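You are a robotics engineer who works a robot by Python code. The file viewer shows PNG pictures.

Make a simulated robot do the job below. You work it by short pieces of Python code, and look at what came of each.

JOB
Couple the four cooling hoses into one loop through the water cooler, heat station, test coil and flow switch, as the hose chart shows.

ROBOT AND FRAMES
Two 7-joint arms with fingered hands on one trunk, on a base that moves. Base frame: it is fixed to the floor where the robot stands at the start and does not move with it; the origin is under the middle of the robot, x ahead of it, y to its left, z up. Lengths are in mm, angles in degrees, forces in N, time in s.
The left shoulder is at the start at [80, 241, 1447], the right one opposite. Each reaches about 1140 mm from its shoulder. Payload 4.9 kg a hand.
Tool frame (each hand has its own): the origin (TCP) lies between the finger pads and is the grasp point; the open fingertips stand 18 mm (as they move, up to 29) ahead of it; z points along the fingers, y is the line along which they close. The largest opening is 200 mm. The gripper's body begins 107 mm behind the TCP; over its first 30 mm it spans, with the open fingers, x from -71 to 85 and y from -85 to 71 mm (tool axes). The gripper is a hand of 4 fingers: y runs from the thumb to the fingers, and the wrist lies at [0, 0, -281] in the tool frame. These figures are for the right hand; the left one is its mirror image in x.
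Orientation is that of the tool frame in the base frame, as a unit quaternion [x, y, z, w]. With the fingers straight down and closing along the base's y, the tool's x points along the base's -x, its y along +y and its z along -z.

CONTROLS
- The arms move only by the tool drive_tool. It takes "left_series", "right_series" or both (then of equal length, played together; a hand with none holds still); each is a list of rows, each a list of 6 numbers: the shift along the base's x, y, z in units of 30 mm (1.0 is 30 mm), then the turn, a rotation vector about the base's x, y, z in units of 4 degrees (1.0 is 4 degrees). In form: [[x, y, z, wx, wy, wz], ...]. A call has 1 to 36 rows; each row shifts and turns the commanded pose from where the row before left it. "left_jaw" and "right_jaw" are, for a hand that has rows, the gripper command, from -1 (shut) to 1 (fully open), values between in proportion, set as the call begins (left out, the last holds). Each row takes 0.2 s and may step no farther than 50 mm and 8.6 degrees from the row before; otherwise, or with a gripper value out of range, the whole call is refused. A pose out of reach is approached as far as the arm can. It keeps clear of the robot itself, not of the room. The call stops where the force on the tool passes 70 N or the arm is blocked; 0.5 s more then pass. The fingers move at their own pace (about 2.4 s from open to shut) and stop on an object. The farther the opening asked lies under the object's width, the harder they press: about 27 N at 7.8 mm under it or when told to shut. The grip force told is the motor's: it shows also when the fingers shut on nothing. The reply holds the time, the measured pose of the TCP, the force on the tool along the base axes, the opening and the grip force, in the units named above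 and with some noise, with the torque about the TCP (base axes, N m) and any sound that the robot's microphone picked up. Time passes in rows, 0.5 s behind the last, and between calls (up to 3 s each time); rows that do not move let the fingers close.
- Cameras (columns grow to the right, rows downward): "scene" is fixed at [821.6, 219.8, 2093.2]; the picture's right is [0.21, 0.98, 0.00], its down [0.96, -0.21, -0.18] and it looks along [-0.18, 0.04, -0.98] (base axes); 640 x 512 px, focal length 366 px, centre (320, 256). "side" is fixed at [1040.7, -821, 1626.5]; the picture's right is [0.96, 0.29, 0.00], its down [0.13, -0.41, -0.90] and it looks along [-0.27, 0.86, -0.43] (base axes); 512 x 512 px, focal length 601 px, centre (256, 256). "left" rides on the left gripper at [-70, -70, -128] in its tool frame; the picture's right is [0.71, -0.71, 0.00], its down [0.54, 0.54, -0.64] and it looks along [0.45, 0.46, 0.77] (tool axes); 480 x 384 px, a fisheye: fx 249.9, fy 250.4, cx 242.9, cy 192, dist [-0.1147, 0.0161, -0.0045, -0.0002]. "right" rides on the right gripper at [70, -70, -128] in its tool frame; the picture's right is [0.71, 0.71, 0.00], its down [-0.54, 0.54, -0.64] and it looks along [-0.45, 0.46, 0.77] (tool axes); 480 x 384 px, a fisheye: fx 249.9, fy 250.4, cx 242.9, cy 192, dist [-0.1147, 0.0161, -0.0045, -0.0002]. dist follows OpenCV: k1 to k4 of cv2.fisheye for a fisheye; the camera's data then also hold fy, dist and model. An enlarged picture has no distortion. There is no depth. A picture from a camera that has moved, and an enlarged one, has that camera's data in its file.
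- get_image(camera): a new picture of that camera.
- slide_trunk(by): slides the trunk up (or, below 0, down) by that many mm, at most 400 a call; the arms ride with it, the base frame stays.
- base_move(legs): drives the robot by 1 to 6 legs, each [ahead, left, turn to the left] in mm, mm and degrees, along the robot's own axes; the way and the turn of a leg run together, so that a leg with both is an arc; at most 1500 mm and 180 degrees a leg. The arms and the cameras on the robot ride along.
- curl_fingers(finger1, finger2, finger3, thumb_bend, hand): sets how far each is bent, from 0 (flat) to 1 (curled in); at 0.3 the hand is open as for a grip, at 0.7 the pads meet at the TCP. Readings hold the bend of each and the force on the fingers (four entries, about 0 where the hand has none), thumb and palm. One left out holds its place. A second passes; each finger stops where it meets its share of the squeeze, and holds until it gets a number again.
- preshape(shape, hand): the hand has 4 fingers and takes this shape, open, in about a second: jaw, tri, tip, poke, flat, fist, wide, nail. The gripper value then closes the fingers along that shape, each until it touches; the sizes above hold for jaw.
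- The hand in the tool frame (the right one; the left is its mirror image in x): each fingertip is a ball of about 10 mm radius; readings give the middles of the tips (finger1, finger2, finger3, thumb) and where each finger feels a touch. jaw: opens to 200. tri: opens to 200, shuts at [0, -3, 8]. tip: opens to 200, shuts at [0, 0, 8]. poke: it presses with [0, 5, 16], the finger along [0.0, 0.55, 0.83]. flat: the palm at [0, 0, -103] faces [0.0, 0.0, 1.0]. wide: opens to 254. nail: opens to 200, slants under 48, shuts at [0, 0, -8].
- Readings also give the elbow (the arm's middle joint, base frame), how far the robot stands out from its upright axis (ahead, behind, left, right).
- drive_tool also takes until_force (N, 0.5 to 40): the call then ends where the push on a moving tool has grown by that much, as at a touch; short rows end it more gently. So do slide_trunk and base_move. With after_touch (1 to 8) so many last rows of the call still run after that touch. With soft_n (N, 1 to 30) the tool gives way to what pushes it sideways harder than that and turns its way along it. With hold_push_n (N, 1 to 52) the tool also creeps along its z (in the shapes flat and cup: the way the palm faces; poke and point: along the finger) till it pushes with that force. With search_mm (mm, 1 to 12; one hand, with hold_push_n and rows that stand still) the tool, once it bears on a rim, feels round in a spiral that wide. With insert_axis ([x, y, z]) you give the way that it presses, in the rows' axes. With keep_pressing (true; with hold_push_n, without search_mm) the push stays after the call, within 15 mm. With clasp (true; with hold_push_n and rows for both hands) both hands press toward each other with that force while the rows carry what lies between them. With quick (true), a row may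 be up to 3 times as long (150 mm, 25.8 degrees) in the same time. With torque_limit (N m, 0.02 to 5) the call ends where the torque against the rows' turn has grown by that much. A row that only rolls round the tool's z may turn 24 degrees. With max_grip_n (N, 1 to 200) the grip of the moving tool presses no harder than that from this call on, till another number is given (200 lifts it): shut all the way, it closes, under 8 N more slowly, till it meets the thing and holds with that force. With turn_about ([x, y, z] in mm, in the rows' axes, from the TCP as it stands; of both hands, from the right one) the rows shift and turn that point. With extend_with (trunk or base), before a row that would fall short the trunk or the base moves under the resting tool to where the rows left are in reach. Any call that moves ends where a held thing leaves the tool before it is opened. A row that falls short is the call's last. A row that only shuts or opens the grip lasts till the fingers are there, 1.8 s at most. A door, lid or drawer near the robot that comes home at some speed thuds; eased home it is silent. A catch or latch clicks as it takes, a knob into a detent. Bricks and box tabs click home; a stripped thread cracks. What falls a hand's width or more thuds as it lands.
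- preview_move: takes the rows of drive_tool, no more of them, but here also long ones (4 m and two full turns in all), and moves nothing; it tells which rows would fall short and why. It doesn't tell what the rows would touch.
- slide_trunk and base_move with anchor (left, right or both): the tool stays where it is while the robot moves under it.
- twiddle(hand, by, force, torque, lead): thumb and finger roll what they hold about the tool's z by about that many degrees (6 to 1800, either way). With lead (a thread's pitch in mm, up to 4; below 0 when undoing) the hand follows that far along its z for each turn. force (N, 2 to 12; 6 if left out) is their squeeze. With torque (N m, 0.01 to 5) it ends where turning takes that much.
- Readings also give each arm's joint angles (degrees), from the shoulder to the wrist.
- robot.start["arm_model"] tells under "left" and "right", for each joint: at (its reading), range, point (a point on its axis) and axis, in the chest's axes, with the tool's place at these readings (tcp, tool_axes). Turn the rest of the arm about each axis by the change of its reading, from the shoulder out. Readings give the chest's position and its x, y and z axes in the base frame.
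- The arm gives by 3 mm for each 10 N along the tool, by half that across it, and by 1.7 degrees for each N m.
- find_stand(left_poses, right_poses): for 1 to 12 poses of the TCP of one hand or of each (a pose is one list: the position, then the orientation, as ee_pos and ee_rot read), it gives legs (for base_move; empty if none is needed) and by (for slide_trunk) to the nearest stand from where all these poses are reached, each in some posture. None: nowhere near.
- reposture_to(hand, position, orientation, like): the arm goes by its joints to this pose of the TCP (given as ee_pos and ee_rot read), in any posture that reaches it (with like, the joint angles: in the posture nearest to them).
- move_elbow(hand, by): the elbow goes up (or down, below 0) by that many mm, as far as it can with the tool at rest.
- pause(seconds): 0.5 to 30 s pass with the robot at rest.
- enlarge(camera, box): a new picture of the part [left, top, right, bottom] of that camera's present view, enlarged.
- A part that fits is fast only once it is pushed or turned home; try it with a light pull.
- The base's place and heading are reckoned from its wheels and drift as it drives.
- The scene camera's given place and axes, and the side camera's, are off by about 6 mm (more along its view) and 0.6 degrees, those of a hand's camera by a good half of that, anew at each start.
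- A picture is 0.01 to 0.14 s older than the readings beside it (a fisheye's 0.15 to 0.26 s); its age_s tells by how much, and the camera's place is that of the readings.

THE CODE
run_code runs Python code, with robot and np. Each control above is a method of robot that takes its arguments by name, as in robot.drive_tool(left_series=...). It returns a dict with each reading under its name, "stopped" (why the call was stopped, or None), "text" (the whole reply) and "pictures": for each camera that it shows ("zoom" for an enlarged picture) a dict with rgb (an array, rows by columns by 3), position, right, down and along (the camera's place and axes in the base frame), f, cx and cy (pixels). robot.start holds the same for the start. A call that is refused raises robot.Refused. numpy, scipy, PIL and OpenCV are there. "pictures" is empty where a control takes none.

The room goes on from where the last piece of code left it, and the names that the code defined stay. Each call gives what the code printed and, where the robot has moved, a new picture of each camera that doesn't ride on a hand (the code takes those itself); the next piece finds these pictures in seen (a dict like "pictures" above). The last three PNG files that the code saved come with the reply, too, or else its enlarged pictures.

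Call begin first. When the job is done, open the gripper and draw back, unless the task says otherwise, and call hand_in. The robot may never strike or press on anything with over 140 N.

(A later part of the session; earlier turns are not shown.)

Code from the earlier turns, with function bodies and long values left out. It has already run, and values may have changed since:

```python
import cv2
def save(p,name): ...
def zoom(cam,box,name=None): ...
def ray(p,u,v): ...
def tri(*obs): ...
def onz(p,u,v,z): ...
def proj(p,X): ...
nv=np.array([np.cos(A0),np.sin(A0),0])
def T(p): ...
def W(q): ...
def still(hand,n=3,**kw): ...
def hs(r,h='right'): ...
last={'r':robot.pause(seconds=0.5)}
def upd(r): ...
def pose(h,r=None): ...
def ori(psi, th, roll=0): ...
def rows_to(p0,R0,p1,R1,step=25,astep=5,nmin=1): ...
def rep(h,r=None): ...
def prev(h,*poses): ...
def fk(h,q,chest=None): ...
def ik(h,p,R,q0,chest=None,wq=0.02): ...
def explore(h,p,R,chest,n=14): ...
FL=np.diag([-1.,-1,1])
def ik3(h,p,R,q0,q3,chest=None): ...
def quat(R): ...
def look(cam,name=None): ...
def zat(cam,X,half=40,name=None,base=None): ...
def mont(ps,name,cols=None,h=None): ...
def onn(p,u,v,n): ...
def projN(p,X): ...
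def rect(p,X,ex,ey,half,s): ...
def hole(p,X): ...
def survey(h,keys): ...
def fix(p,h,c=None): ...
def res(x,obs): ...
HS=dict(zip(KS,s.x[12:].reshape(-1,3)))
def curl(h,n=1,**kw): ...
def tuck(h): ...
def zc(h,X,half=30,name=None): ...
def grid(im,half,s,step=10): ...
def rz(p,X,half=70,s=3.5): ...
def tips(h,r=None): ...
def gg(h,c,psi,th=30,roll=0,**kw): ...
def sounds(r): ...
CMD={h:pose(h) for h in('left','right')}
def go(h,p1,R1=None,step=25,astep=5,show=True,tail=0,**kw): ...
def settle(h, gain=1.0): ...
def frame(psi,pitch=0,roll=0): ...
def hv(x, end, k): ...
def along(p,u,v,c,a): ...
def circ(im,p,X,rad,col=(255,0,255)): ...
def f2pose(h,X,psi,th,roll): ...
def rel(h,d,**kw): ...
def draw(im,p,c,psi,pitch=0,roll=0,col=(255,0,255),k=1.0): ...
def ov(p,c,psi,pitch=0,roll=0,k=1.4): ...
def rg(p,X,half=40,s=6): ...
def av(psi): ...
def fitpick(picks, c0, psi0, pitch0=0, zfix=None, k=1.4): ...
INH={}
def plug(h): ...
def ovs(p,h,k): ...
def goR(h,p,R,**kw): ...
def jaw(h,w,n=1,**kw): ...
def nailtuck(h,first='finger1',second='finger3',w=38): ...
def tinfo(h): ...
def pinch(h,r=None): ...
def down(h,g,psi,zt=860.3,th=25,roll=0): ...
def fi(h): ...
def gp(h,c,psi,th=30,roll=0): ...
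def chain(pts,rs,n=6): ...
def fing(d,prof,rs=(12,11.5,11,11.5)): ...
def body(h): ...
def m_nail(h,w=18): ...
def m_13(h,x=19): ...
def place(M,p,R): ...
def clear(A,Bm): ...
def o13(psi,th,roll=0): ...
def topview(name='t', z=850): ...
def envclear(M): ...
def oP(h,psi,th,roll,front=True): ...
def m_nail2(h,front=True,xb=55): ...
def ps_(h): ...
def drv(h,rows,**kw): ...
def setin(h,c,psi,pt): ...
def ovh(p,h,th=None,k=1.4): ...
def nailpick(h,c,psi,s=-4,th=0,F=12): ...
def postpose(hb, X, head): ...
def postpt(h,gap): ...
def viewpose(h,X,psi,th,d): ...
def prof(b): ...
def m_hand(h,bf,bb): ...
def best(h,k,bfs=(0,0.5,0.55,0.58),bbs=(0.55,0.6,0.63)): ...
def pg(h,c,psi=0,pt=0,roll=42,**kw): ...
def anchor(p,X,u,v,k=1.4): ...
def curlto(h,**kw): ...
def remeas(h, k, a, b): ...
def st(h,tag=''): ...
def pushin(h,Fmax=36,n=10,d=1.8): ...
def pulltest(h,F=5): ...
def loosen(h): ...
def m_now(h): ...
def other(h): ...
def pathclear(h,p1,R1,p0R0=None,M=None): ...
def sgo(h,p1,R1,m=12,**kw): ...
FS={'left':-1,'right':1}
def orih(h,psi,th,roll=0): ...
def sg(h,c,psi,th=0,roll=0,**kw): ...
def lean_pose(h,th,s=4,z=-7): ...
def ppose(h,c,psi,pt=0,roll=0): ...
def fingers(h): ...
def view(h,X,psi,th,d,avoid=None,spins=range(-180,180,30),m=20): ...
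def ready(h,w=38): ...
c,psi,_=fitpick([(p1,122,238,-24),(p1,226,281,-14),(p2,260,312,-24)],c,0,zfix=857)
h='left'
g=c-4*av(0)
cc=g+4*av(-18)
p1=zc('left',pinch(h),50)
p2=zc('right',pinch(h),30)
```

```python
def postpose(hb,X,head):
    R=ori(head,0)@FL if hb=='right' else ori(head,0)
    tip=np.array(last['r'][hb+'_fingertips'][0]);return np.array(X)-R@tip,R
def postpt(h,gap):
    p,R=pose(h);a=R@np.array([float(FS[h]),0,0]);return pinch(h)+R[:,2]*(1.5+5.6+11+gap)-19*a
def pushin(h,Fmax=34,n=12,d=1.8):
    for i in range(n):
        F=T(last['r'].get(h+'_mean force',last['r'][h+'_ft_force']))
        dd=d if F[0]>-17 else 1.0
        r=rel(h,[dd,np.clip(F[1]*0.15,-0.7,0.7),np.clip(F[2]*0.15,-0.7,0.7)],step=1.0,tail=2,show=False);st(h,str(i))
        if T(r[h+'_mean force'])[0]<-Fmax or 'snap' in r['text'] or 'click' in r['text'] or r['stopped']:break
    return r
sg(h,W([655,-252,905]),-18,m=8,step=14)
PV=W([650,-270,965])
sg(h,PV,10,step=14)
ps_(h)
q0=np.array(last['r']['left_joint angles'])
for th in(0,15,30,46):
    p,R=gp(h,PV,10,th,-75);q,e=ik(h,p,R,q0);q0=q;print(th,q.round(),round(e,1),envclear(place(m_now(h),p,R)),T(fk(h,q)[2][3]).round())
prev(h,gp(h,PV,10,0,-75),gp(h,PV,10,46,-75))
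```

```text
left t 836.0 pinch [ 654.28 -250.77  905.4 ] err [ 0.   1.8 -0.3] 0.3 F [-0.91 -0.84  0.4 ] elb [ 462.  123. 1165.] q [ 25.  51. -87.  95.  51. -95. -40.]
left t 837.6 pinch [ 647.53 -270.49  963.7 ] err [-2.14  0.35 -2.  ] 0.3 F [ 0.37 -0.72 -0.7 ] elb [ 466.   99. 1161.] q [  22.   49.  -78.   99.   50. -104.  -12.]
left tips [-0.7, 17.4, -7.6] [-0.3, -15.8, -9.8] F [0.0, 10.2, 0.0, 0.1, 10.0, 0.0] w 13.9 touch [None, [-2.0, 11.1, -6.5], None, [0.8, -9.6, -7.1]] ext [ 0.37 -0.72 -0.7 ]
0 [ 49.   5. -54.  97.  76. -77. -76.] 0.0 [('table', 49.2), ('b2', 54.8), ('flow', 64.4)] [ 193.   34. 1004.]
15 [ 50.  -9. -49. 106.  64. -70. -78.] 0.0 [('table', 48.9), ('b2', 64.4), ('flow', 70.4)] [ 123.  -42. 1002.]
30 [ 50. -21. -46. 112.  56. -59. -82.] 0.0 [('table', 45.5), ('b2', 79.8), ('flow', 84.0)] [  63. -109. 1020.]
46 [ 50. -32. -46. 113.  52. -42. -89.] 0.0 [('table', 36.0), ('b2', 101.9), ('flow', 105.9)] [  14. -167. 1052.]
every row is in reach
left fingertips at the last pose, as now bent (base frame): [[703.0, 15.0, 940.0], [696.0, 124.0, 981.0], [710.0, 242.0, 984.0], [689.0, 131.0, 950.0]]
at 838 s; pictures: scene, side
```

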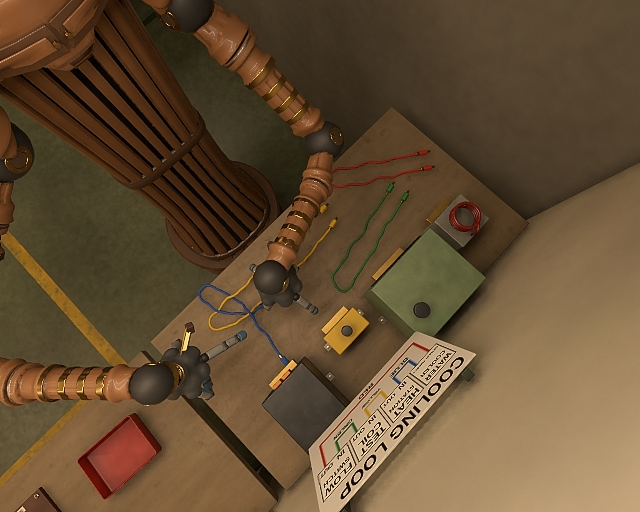

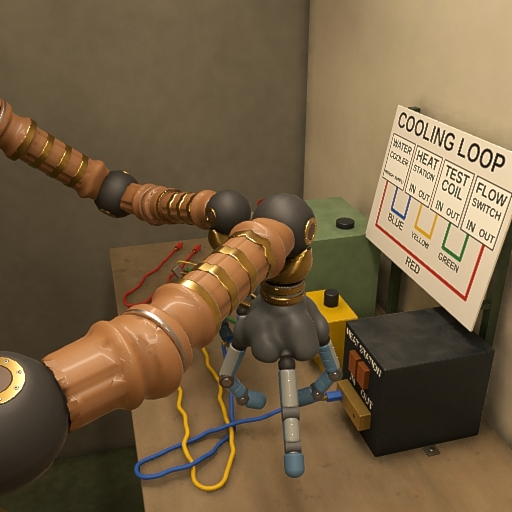

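```python
hb='right'
sg(h,PV,10,0,-75,step=14);settle(h)
sgo(hb,*postpose(hb,postpt(h,60),120),m=10)
p1=zc('left',pinch(h),60);p2=zc('right',pinch(h),40)
mont([ovh(p1,h,0),ovh(p2,h,0)],'a');ps_(h)
```

```text
left t 841.8 pinch [ 648.94 -269.14  961.99] err [-1.25 -0.17 -3.63] 0.2 F [ 0.67 -0.08 -0.8 ] elb [ 197.   92. 1009.] q [ 72.  12. -85.  98.  82. -68. -74.]
settle [-1.17 -0.22 -3.63] -> [-1.5  -0.37  1.17] 0.18
right t 845.1 pinch [ 715.91 -476.59  941.3 ] err [-1.19 -1.11  1.65] 0.2 F [-0.44  0.05  0.4 ] elb [ 418. -758. 1281.] q [  49.   69. -100.   96.   68.  -83.   20.]
left tips [-1.4, 15.6, -8.0] [0.0, -15.6, -8.9] F [0.1, 10.7, 0.1, 0.0, 10.0, 0.1] w 12.3 touch [None, [-2.1, 8.7, -5.6], None, [0.8, -7.9, -5.9]] ext [ 1.06 -0.57 -0.8 ]
at 845 s; pictures: scene, side, a.png
```

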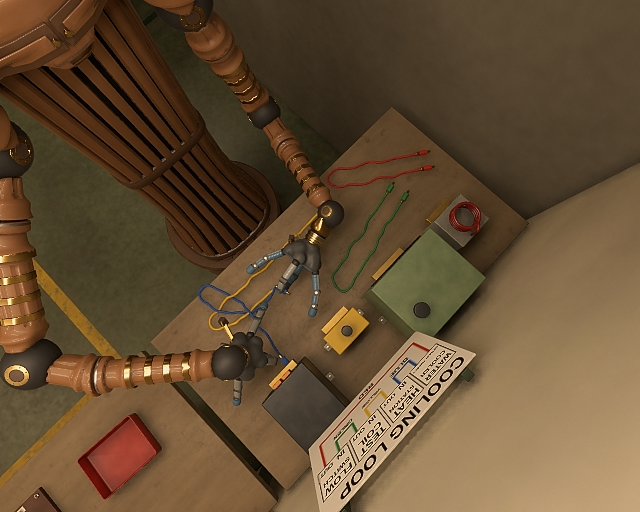

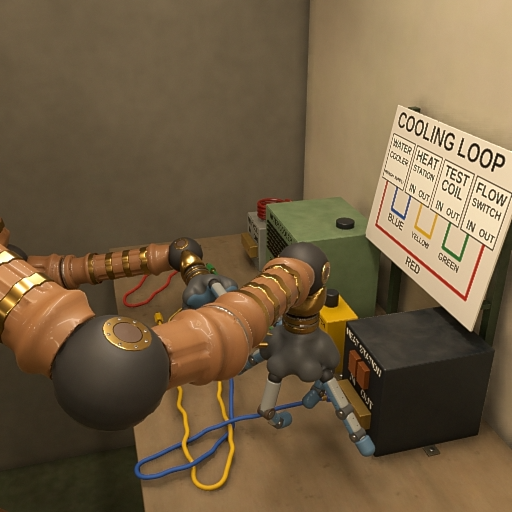

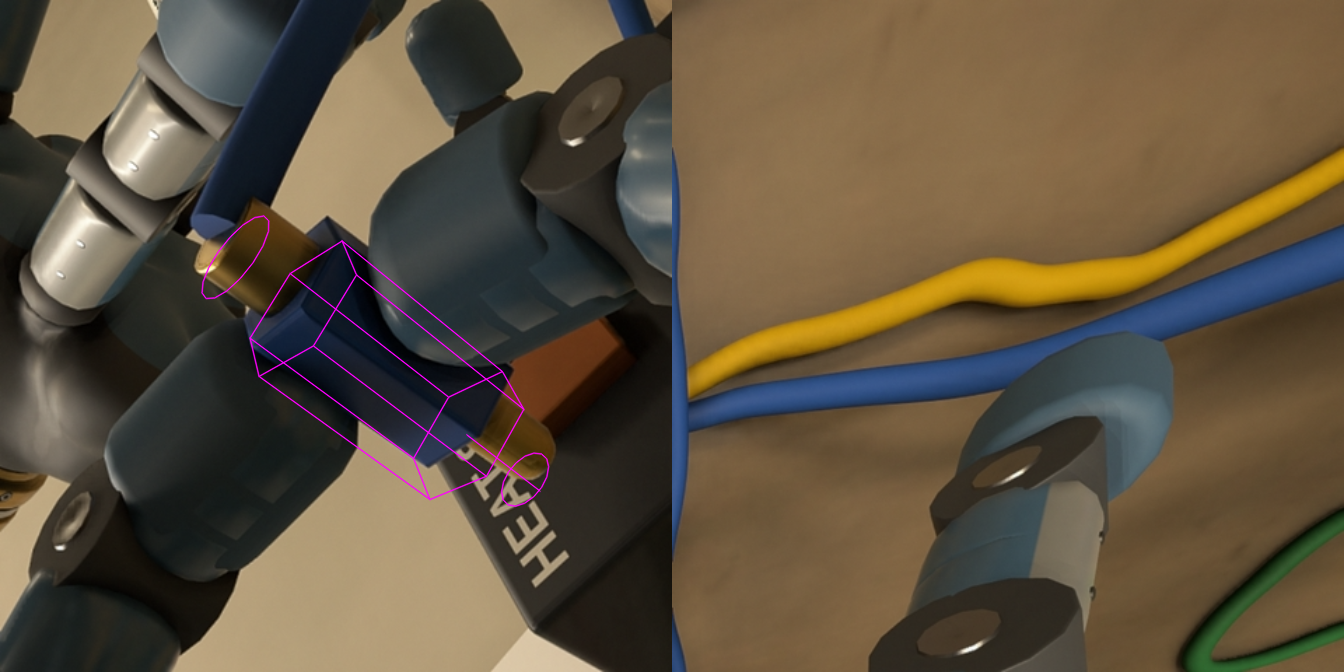

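```python
def post_on(h,head):
    hb=other(h)
    go(hb,*postpose(hb,postpt(h,10),head),step=10,tail=1,show=False);settle(hb,0.7)
    r=go(hb,*postpose(hb,postpt(h,-4),head),step=1.5,until_force=1.5,show=False)
    p,R=pose(h);print('post in tool',R.T@(tips(hb)[0]-p),'F',T(r[hb+'_ft_force']),r[hb+'_finger forces']);ps_(h)
post_on(h,120)
ims=[ovh(zc('left',pinch(h),60),h,0,k=1)]
for th in (15,30):
    r=gg(h,PV,10,th,-75,astep=2,tail=1,show=False);p,R=pose(h)
    print(th,'post in tool',R.T@(tips(hb)[0]-p),'F',T(r[hb+'_ft_force']),r[hb+'_finger forces']);ps_(h)
    ims.append(ovh(zc('left',pinch(h),60),h,th,k=1))
mont(ims,'a')
```

```text
settle [-0.72 -0.2   3.73] -> [0.86 0.21 0.33] 0.33
  >> ["stopped in row 7 (right hand): the force on the tool changed by as much as was asked; the commanded pose now lies on the row's line, as far along as the tool got"]
post in tool [-18.38  -3.13  21.08] F [-0.32 -1.22 -0.4 ] [0.0, 0.1, 0.0, 0.0, 0.1, 0.0]
left tips [-2.0, 16.2, -8.4] [0.0, -14.1, -9.7] F [0.0, 11.2, 0.0, 0.1, 11.2, 0.0] w 12.9 touch [None, [-0.9, 8.9, -6.1], None, [0.2, -7.9, -6.6]] ext [ 0.96  0.93 -1.1 ]
15 post in tool [-24.27   3.24   9.02] F [ 1.24 -3.79 -1.3 ] [1.2, 0.1, 0.1, 0.1, 0.0, 0.0]
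left tips [-2.0, 16.2, -8.4] [0.2, -14.2, -8.7] F [0.0, 12.5, 0.0, 0.1, 12.0, 0.0] w 12.3 touch [None, [-1.0, 9.0, -6.6], None, [0.4, -8.2, -6.2]] ext [-0.93  3.35 -0.3 ]
30 post in tool [-27.75   3.49   2.28] F [ 2.75 -5.13 -0.9 ] [2.1, 0.0, 0.0, 0.0, 0.0, 0.1]
left tips [-2.0, 16.2, -8.4] [0.2, -14.2, -8.7] F [0.0, 16.0, 0.0, 0.0, 15.1, 0.0] w 12.4 touch [None, [0.1, 9.5, -4.6], None, [0.1, -8.3, -5.9]] ext [-3.53  5.03  1.  ]
at 854 s; pictures: scene, side, a.png
```

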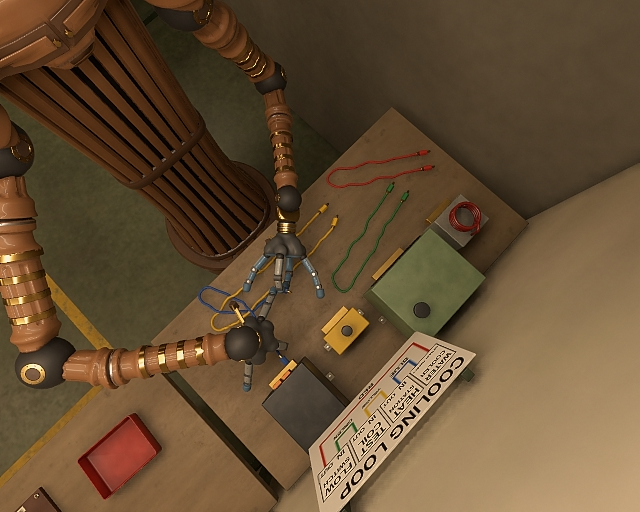

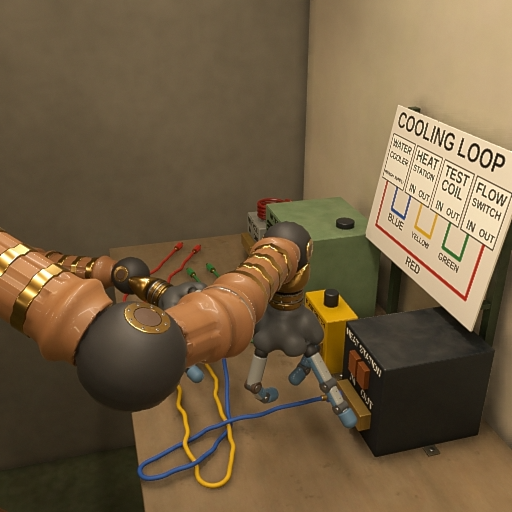

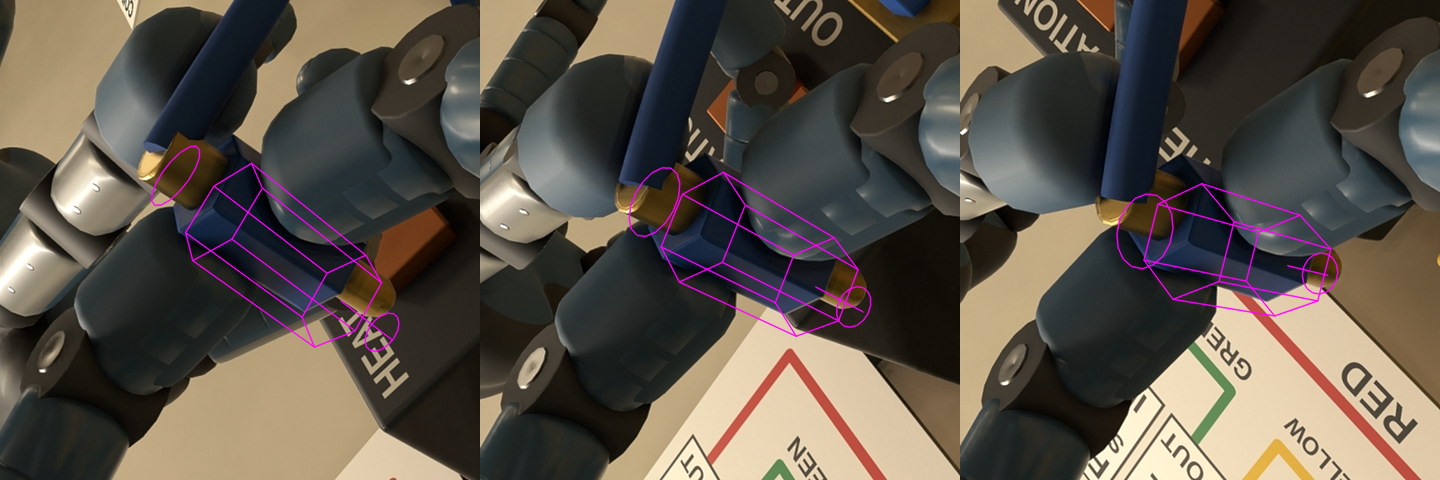

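```python
ims=[]
for th in (38,46):
    r=gg(h,PV,10,th,-75,astep=2,tail=1,show=False);p,R=pose(h)
    print(th,'post in tool',R.T@(tips(hb)[0]-p),'F',T(r[hb+'_ft_force']),r[hb+'_finger forces']);ps_(h)
    ims.append(ovh(zc('left',pinch(h),60),h,th,k=1))
mont(ims,'a')
```

```text
38 post in tool [-28.45   3.16  -0.33] F [ 1.79 -5.69 -1.4 ] [2.6, 0.1, 0.0, 0.0, 0.0, 0.0]
left tips [-2.0, 16.2, -8.4] [0.2, -14.2, -8.7] F [0.1, 17.6, 0.0, 0.1, 15.4, 0.0] w 13.0 touch [None, [0.8, 9.2, -3.5], None, [-0.3, -8.5, -7.0]] ext [-1.64  5.    0.6 ]
46 post in tool [-30.19   3.97  -3.51] F [ 1.81 -5.11 -1.2 ] [2.4, 0.1, 0.0, 0.0, 0.0, 0.0]
left tips [-2.0, 16.2, -8.4] [0.5, -16.0, -9.0] F [0.0, 18.4, 0.0, 0.1, 15.9, 0.1] w 13.0 touch [None, [1.2, 10.2, -4.1], None, [0.0, -7.8, -6.4]] ext [-2.9   5.82  1.1 ]
at 857 s; pictures: scene, side, a.png
```

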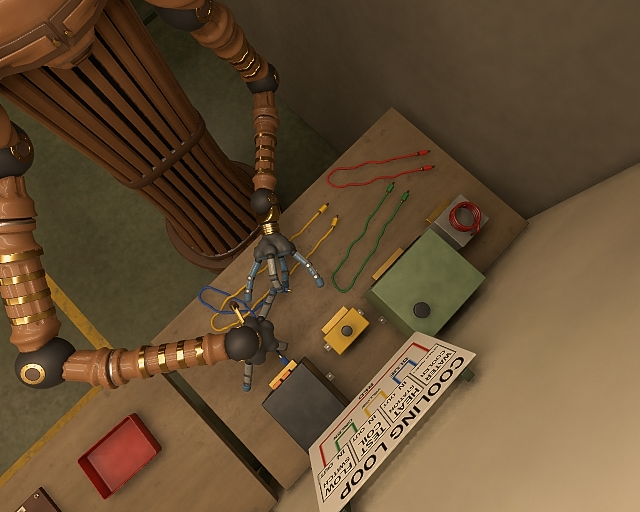

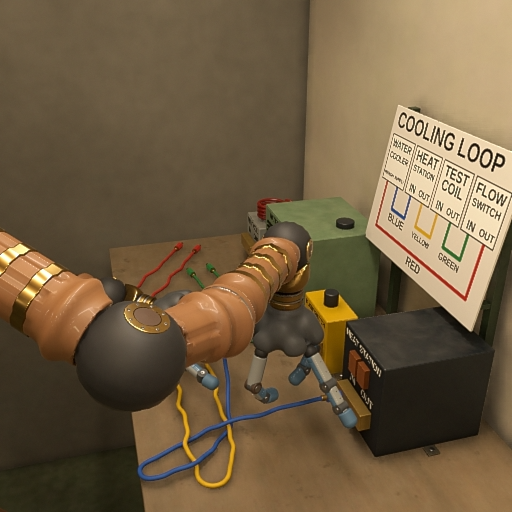

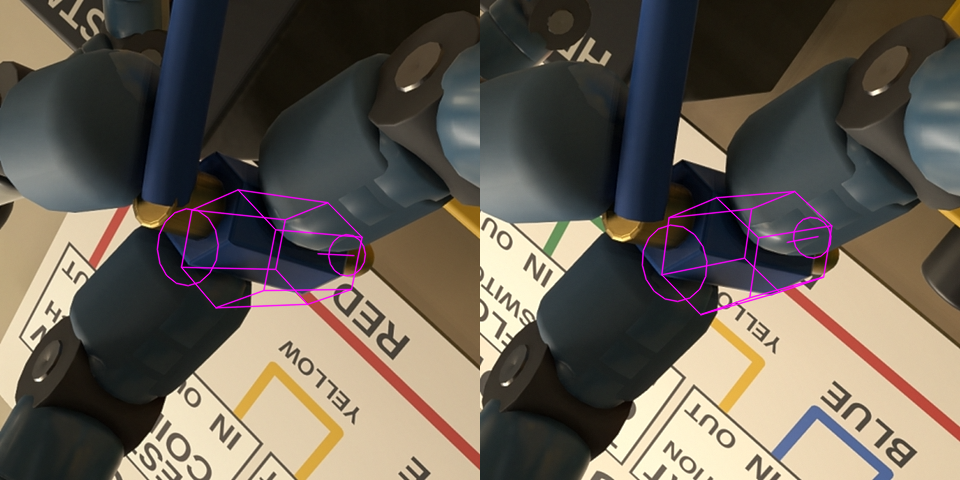

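```python
def post_rel(h):
    p,R=pose(h);return R.T@(tips(other(h))[0]-pinch(h))
def post_to(h,lam,rad=19.5,y=None):
    hb=other(h);p,R=pose(h);l=np.radians(lam);cur=post_rel(h)
    tg=np.array([-FS[h]*(rad*np.cos(l)+17*np.sin(l)),cur[1] if y is None else y,-rad*np.sin(l)+17*np.cos(l)])
    d=R@(tg-cur);r=go(hb,CMD[hb][0]+d,CMD[hb][1],step=1.5,tail=2,show=False)
    print(lam,'post',post_rel(h),'F',T(r[hb+'_mean force']),r[hb+'_finger forces'][0]);ps_(h)
ims=[]
for lam in (38,):
    post_to(h,lam,y=1);ims.append(ovh(zc('left',pinch(h),60),h,lam,k=1))
mont(ims,'a')
```

```text
38 post [-29.92  -0.1    2.31] F [ 2.51 -6.42 -0.78] 2.8
left tips [-1.4, 15.9, -8.7] [0.5, -16.0, -9.0] F [0.1, 14.4, 0.1, 0.1, 16.7, 0.1] w 13.3 touch [None, [-1.0, 9.9, -4.1], None, [-0.1, -9.1, -4.8]] ext [-2.28  6.48  0.22]
at 859 s; pictures: scene, side, a.png
```

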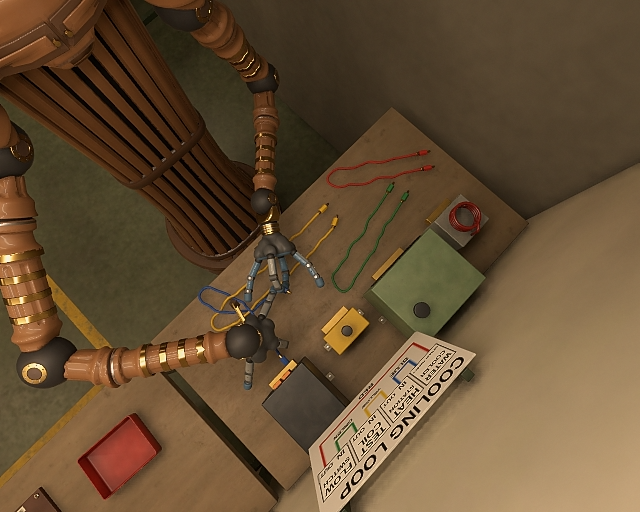

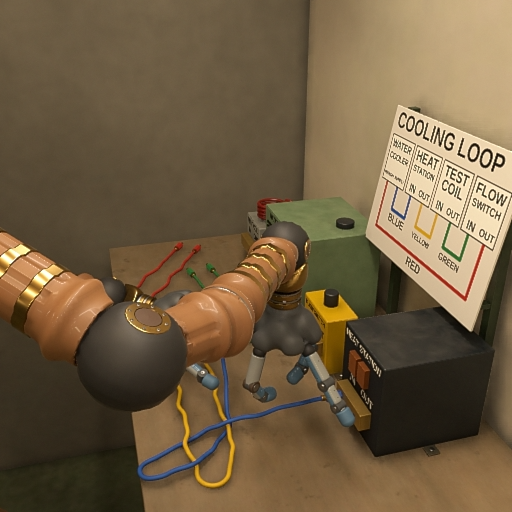

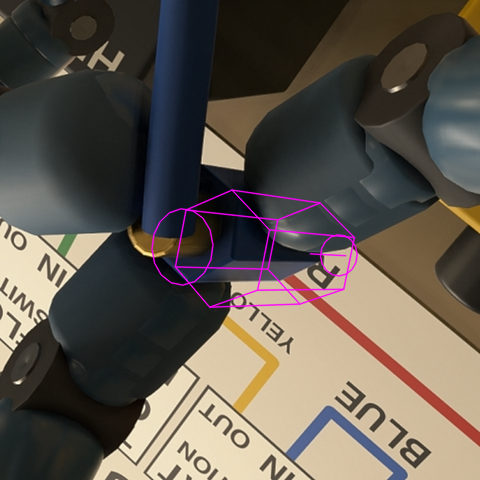

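```python
ims=[]
for lam in (46,52):
    post_to(h,lam,rad=21,y=0);ims.append(ovh(zc('left',pinch(h),60),h,lam,k=1))
    if np.linalg.norm(last['r'][hb+'_mean force'])<1.5: break
mont(ims,'a')
```

```text
46 post [-23.89   0.58  -6.5 ] F [ 2.58 -5.57 -0.9 ] 3.5
left tips [-1.3, 16.0, -9.2] [0.3, -15.1, -8.2] F [0.0, 13.0, 0.1, 0.0, 14.2, 0.0] w 13.1 touch [None, [-3.1, 8.6, -3.7], None, [1.4, -8.9, -5.5]] ext [-2.38  5.54  0.24]
52 post [-23.65   0.93  -5.94] F [ 2.92 -5.18 -0.25] 3.1
left tips [-1.3, 16.0, -9.2] [-0.9, -14.9, -9.2] F [0.1, 12.7, 0.0, 0.1, 14.0, 0.0] w 13.1 touch [None, [-2.7, 9.0, -4.2], None, [1.0, -8.5, -6.0]] ext [-2.34  4.53  0.  ]
at 862 s; pictures: scene, side, a.png
```

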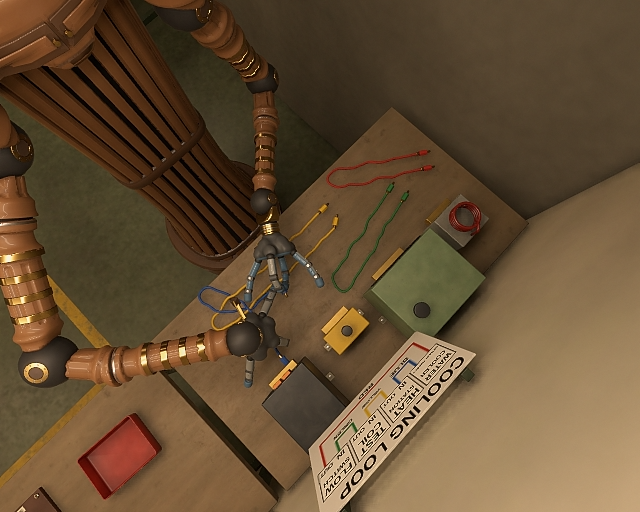

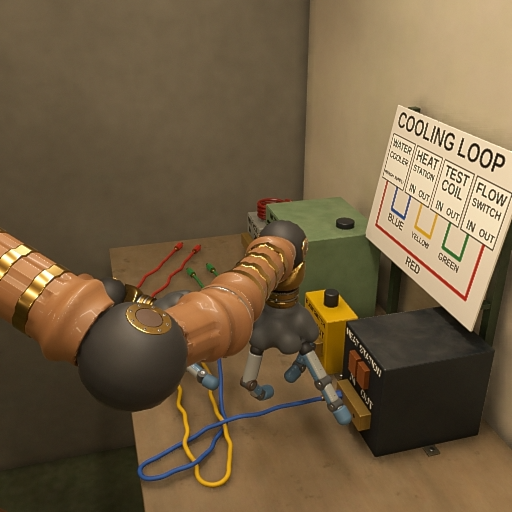

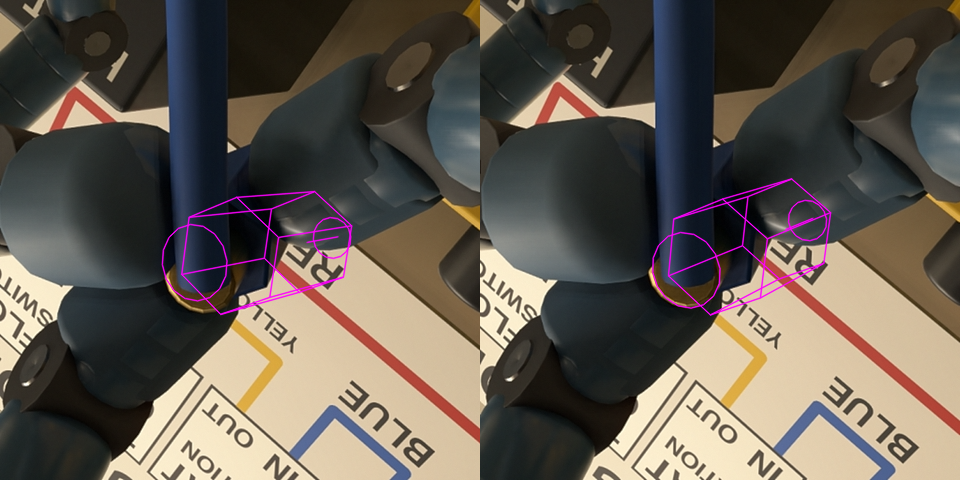

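```python
ims=[]
for lam in (60,68):
    post_to(h,lam,rad=20,y=0);ims.append(ovh(zc('left',pinch(h),60),h,lam,k=1))
    if np.linalg.norm(last['r'][hb+'_mean force'])<1.5: break
mont(ims,'a')
```

```text
60 post [-24.06  -0.63  -6.39] F [ 2.83 -4.99 -0.28] 3.3
left tips [-1.3, 16.0, -9.2] [-0.9, -14.9, -9.2] F [0.1, 12.6, 0.0, 0.1, 14.4, 0.0] w 13.8 touch [None, [-3.0, 8.8, -4.2], None, [0.9, -9.3, -7.5]] ext [-2.66  4.88 -0.22]
68 post [-21.05   0.3  -11.23] F [ 3.7  -5.18 -0.31] 1.3
left tips [-2.2, 16.2, -9.3] [-0.9, -14.9, -9.2] F [0.0, 12.2, 0.1, 0.0, 13.8, 0.0] w 13.8 touch [None, [-2.8, 9.0, -7.6], None, [0.6, -7.9, -7.7]] ext [-3.66  4.12 -0.35]
at 866 s; pictures: scene, side, a.png
```

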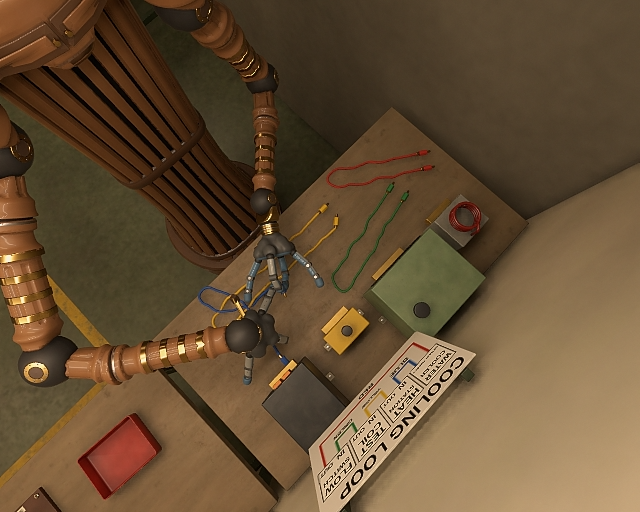

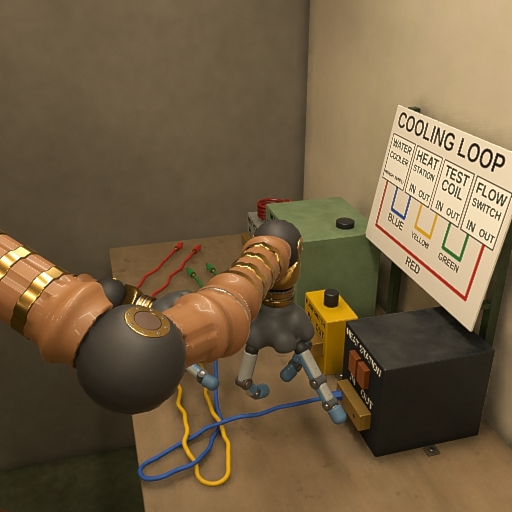

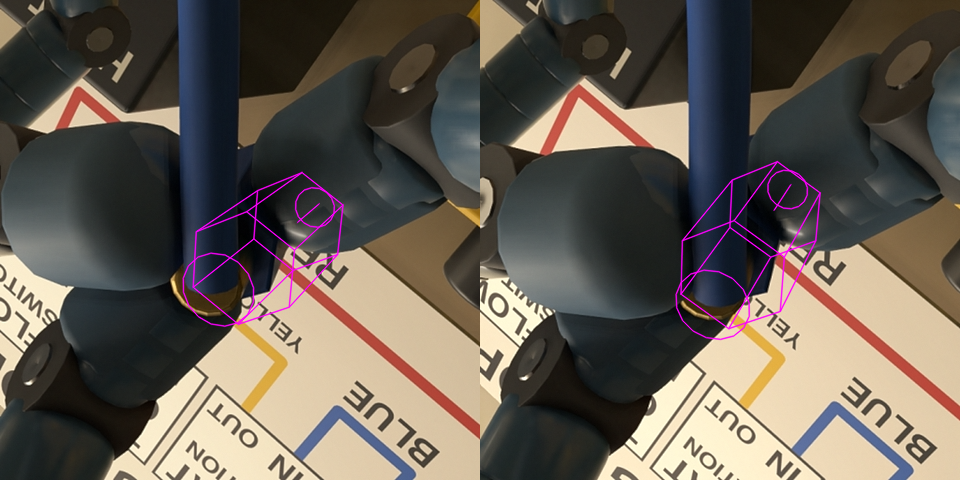

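```python
post_to(h,75,rad=20,y=0)
p,R=pose(h)
go(hb,CMD[hb][0]+R@np.array([-FS[h]*25.,0,22]),CMD[hb][1],step=8,show=False)
rel(hb,[10,-70,30],show=False)
drv(h,[[0]*6]*5,**{h+'_jaw':-1},max_grip_n=200);ps_(h)
p1=zc('left',pinch(h),60)
mont([ovh(p1,h,72)],'a')
```

```text
75 post [-27.6   -4.75 -14.96] F [-0.26  0.05  0.01] 0.0
left tips [-0.5, 15.9, -7.9] [-0.9, -14.9, -9.2] F [0.1, 10.1, 0.0, 0.1, 11.6, 0.0] w 12.5 touch [None, [-2.4, 9.5, -7.8], None, [1.0, -8.5, -6.4]] ext [ 0.3   0.09 -0.71]
left tips [-1.5, 16.2, -7.7] [-0.2, -14.2, -9.1] F [0.0, 22.6, 0.0, 0.1, 23.0, 0.1] w 11.9 touch [None, [-2.2, 8.7, -6.5], None, [1.6, -8.1, -6.0]] ext [ 0.16  0.34 -0.39]
at 871 s; pictures: scene, side, a.png
```

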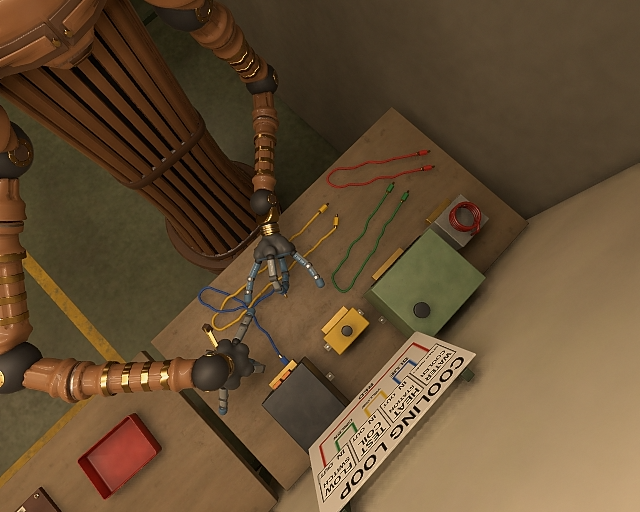

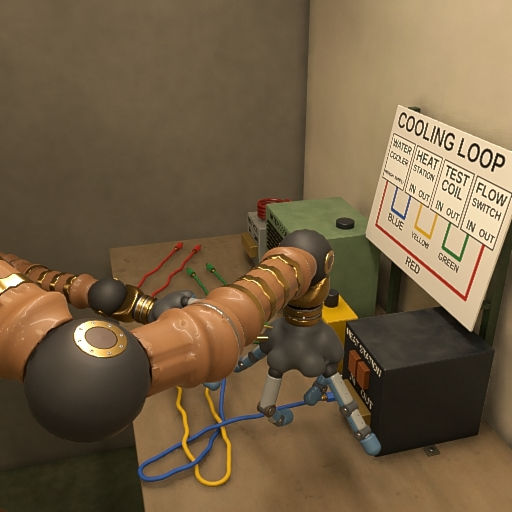

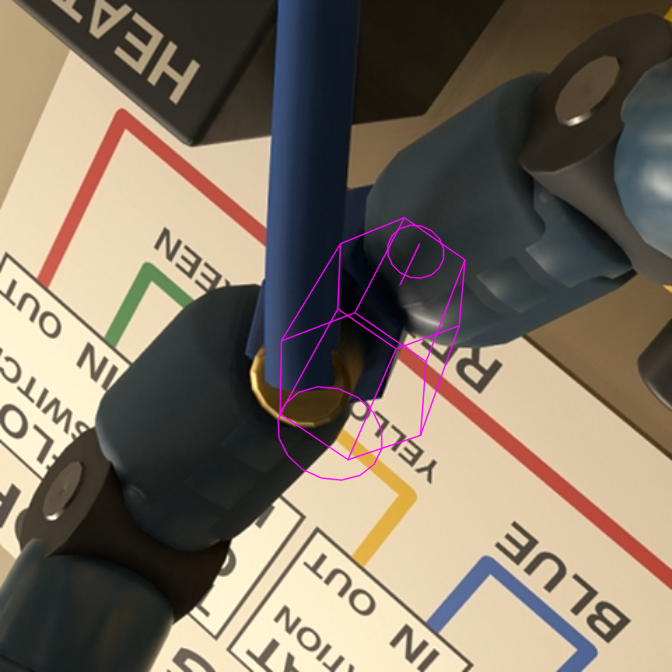

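```python
def tuck(h):
    f,b=fingers(h);curl(h,1,**{f:0});curlto(h,**{b:0.6});ps_(h)
def guess(h,lean=73,c=(3,0,-2)):
    a=np.array([FS[h]*np.cos(np.radians(lean)),0,np.sin(np.radians(lean))]);y=np.array([0,-FS[h],0.])
    INH[h]=(np.array([-FS[h]*c[0],c[1],c[2]],float),np.stack([a,y,np.cross(a,y)],1))
def plan(h,k,rolls=(30,36,42,48,54)):
    for ro in rolls:
        p,R=ppose(h,HS[k]-14*nv,0,0,ro);q,e=ik(h,p,R,np.array(last['r'][h+'_joint angles']))
        M=m_now(h);print(ro,envclear(place(M,p,R)),q.round(),round(e,1),'elbow',T(fk(h,q)[2][3]).round())
tuck(h);guess(h);print(list(HS));CUR='SUP';plan(h,'SUP')
print(T(plug(h)[0]),plug(h)[1:])
```

```text
bend [0.6, 0.72, 0.11, 0.62] [[-33.4, 0.2, 8.3], [-1.1, 18.0, -7.8], [137.7, -0.1, -8.3], [-0.4, -12.1, -11.5]] [0.0, 23.6, 0.0, 0.1, 24.7, 0.0]
left tips [-1.1, 18.0, -7.8] [-0.4, -12.1, -11.5] F [0.0, 23.6, 0.0, 0.1, 24.7, 0.0] w 25.8 touch [None, [-2.4, 10.2, -6.8], None, [0.6, -5.9, -10.7]] ext [-0.2  -0.25 -0.42]
['coilIN', 'coilOUT', 'RET', 'SUP', 'flowOUT', 'flowIN', 'heatOUT', 'heatIN']
30 [('cool', -12.3), ('b3', 5.2), ('table', 6.5)] [  66.   37. -116.   97.  -45.  -58.  -29.] 0.0 elbow [ 268.  231. 1083.]
36 [('cool', -10.8), ('b3', 4.1), ('table', 9.1)] [  65.   37. -116.   96.  -46.  -60.  -33.] 0.0 elbow [ 274.  227. 1083.]
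42 [('cool', 0.2), ('b3', 2.9), ('table', 12.2)] [  63.   37. -116.   95.  -48.  -62.  -37.] 0.0 elbow [ 280.  223. 1083.]
48 [('b3', 1.9), ('table', 5.9), ('cool', 9.9)] [  62.   37. -116.   94.  -49.  -64.  -41.] 0.0 elbow [ 285.  219. 1083.]
54 [('table', -0.0), ('b3', 1.1), ('cool', 18.6)] [  60.   37. -116.   93.  -51.  -66.  -45.] 0.0 elbow [ 290.  215. 1083.]
[ 651.94 -274.27  965.  ] (np.float64(-15.964256754340788), np.float64(-6.686894790030467))
at 875 s; pictures: scene, side
```

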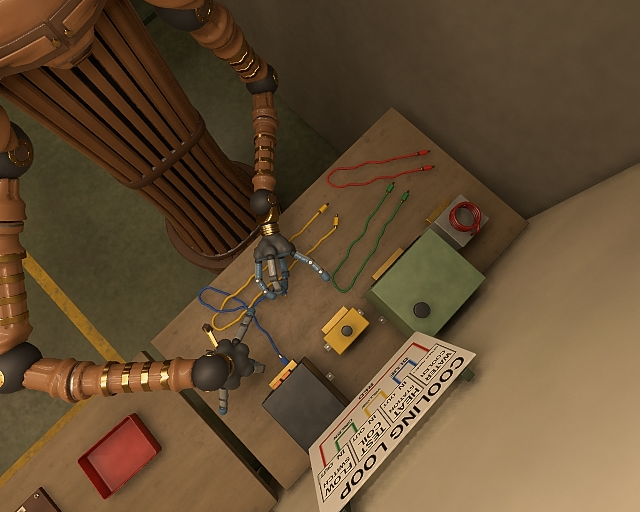

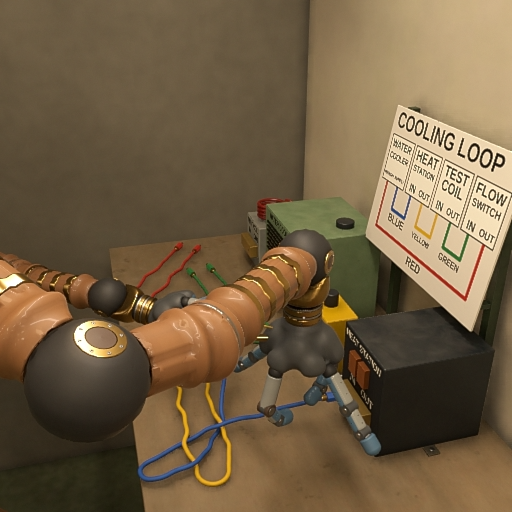

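```python
def spg(h,c,psi=0,pt=0,roll=45,m=8,**kw):
    p,R=ppose(h,c,psi,pt,roll);e,o=pathclear(h,p,R)
    if e[1]<m or o<m: raise RuntimeError(f'path too tight {e} other hand {o}')
    return pg(h,c,psi,pt,roll,**kw)
spg(h,W([700,-60,960]),roll=45,step=15)
spg(h,HS['SUP']-75*nv+[0,0,8],roll=45,step=12)
view('right',HS['SUP']-35*nv,75,55,380)
X=HS['SUP']-50*nv
p1=zc('left',X,60);p2=zc('right',X,36)
mont([ovs(p1,h,'SUP'),ovs(p2,h,'SUP')],'a')
```

```text
left t 880.0 plug [698.4  -60.5  959.99] 0.1 -0.0 F [ 0.85 -1.27 -1.2 ] fing [0.0, 22.2, 0.0, 0.0, 24.3, 0.0] elb [ 315.  266. 1126.] q [  60.   48. -132.  114.  -44.  -87.  -37.]
left t 881.8 plug [743.8  -21.43 917.1 ] 0.3 -0.1 F [-0.77 -2.84  1.9 ] fing [0.0, 22.1, 0.0, 0.0, 24.5, 0.1] elb [ 321.  270. 1135.] q [  60.   49. -130.  105.  -44.  -79.  -31.]
view spin 150
right t 884.9 pinch [ 749.55 -227.56 1045.09] err [-1.69  2.06  0.21] 0.4 F [ 0.06 -0.28 -0.1 ] elb [ 359. -695. 1143.] q [ 50.  47. -83. 100.  80. -56.  20.]
at 885 s; pictures: scene, side, a.png
```

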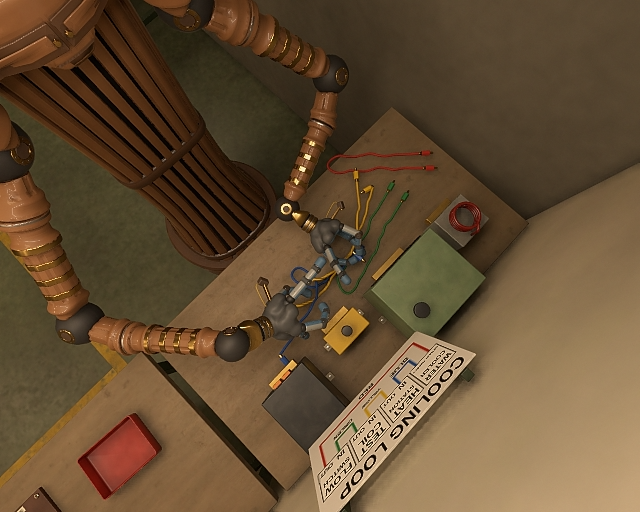

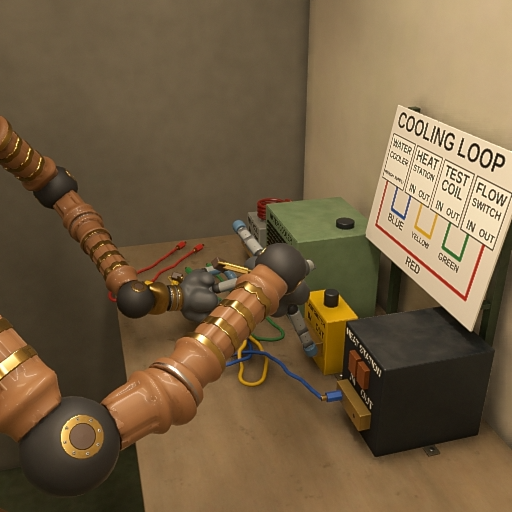

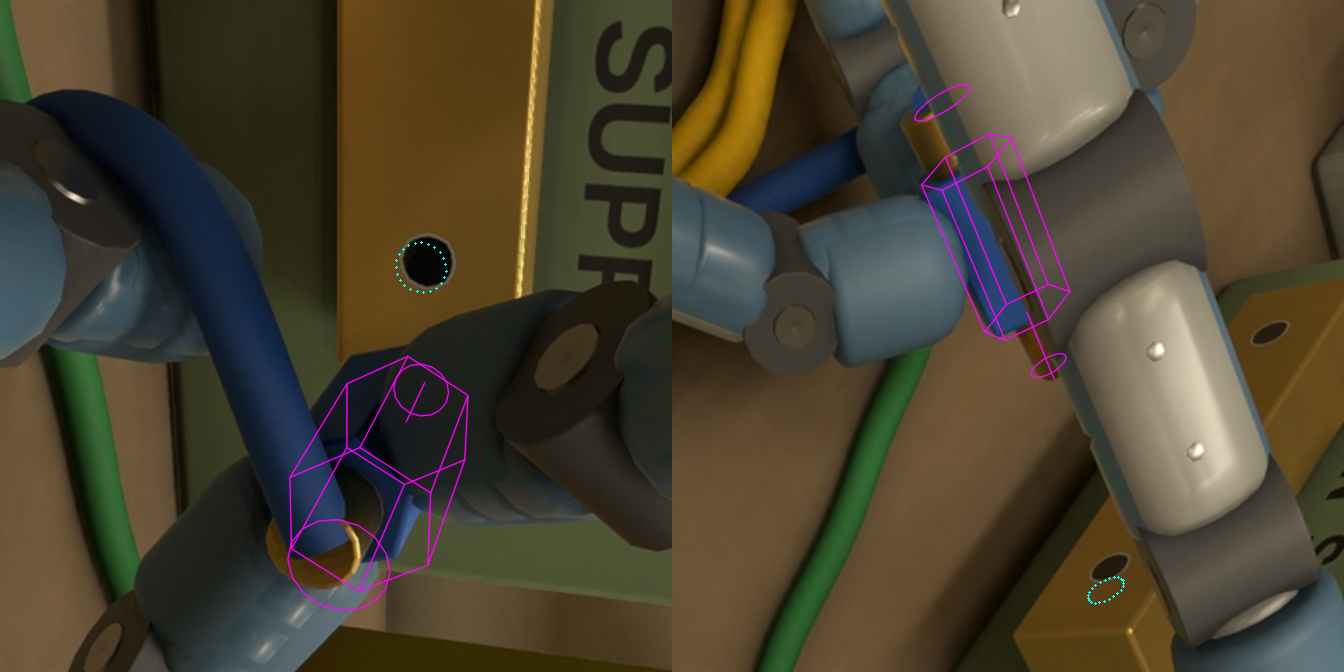

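```python
view('right',HS['SUP']-35*nv,70,70,400)
p2=zc('right',X,36);p3=look('right')
mont([ovs(p2,h,'SUP'),cv2.resize(p3['rgb'],None,fx=1.6,fy=1.6)],'a');topview('t')
```

```text
view spin 120
right t 886.9 pinch [ 716.63 -265.67  999.05] err [ 0.68  0.16 -2.25] 0.6 F [0.03 0.22 0.4 ] elb [ 247. -673. 1069.] q [ 68.  33. -90. 100.  89. -51. -30.]
at 887 s; pictures: scene, side, a.png, t.png
```

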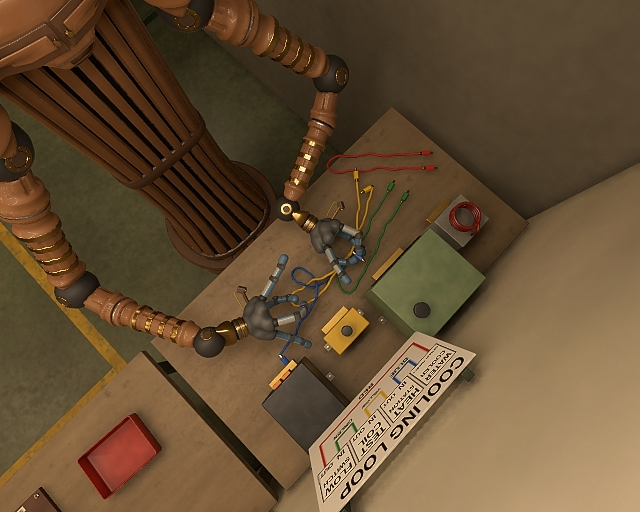

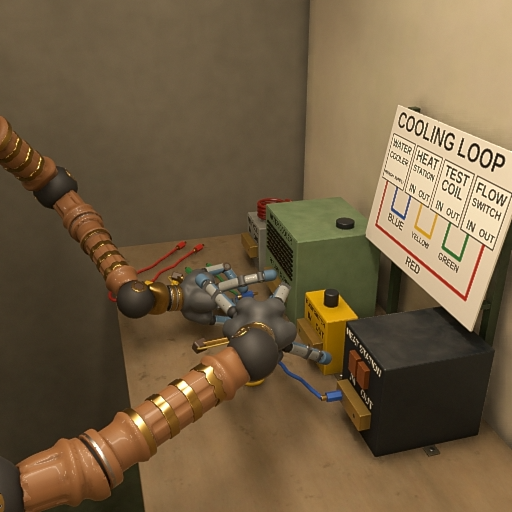

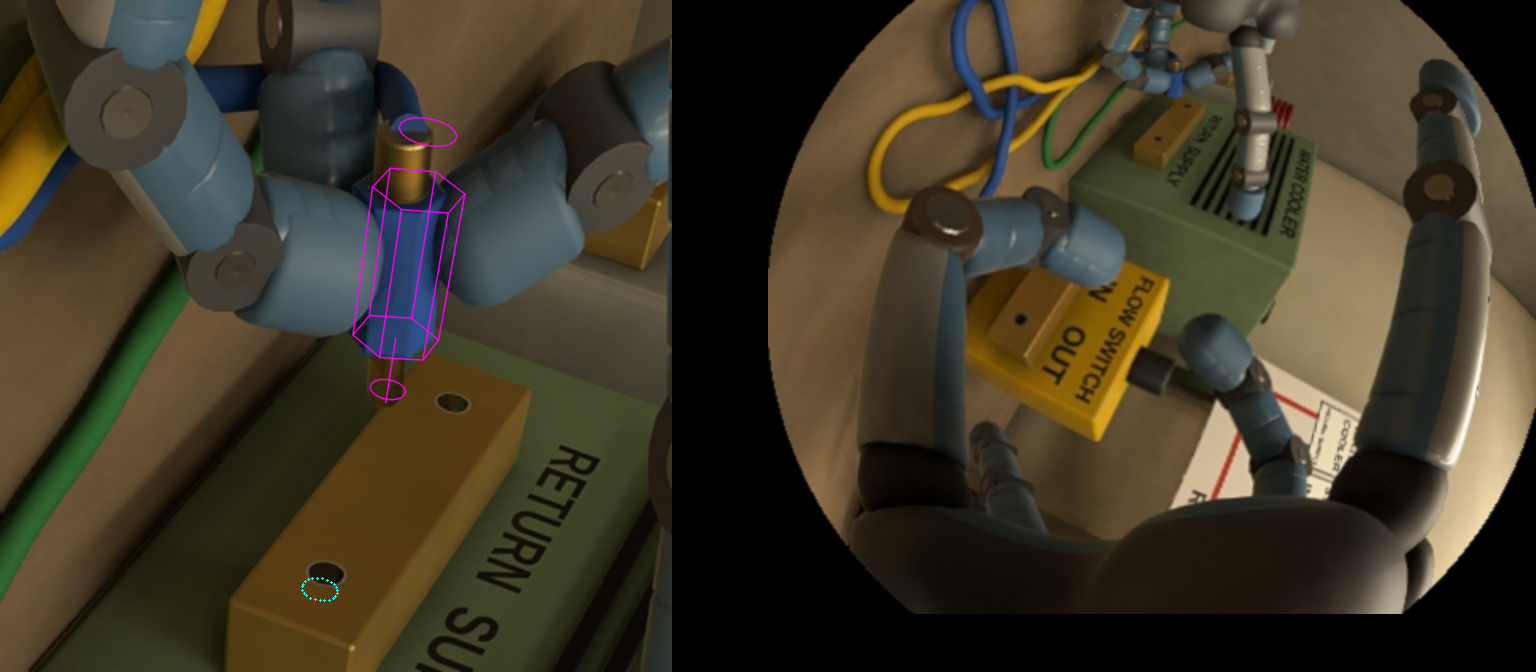

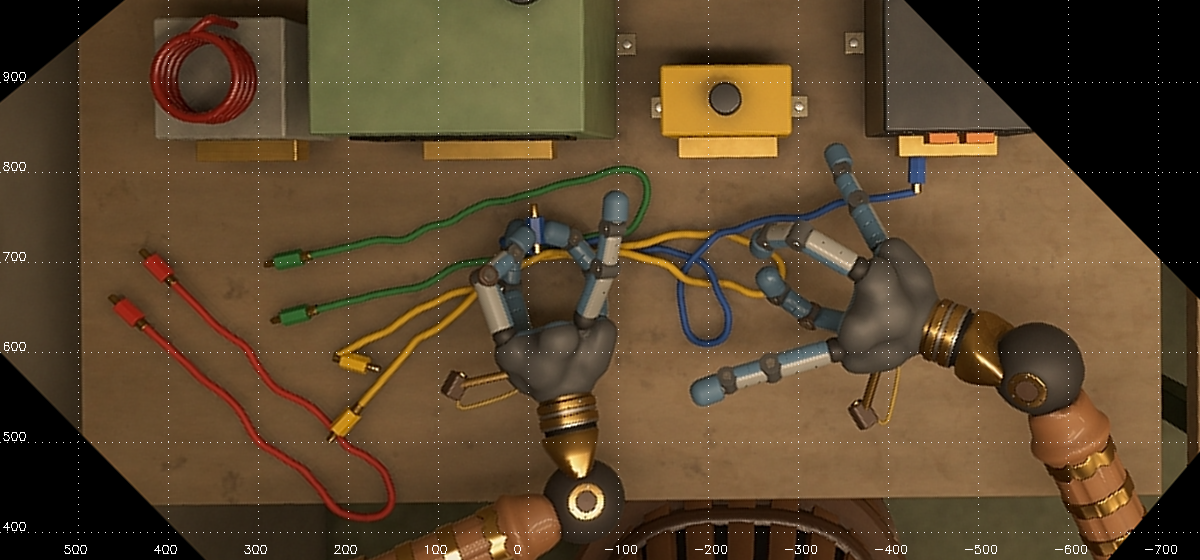

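```python
pa=p2
view('right',HS['SUP']-35*nv,70,22,400)
pb=zc('right',X,36)
mont([ovs(pa,h,'SUP'),ovs(pb,h,'SUP')],'a')
```

```text
view spin 150
right t 890.4 pinch [ 762.53 -129.17 1153.92] err [-1.95 -1.27 -2.31] 0.7 F [0.11 0.17 0.6 ] elb [ 529. -576. 1292.] q [ 20.  68. -72.  94.  70. -85.  57.]
at 890 s; pictures: scene, side, a.png
```

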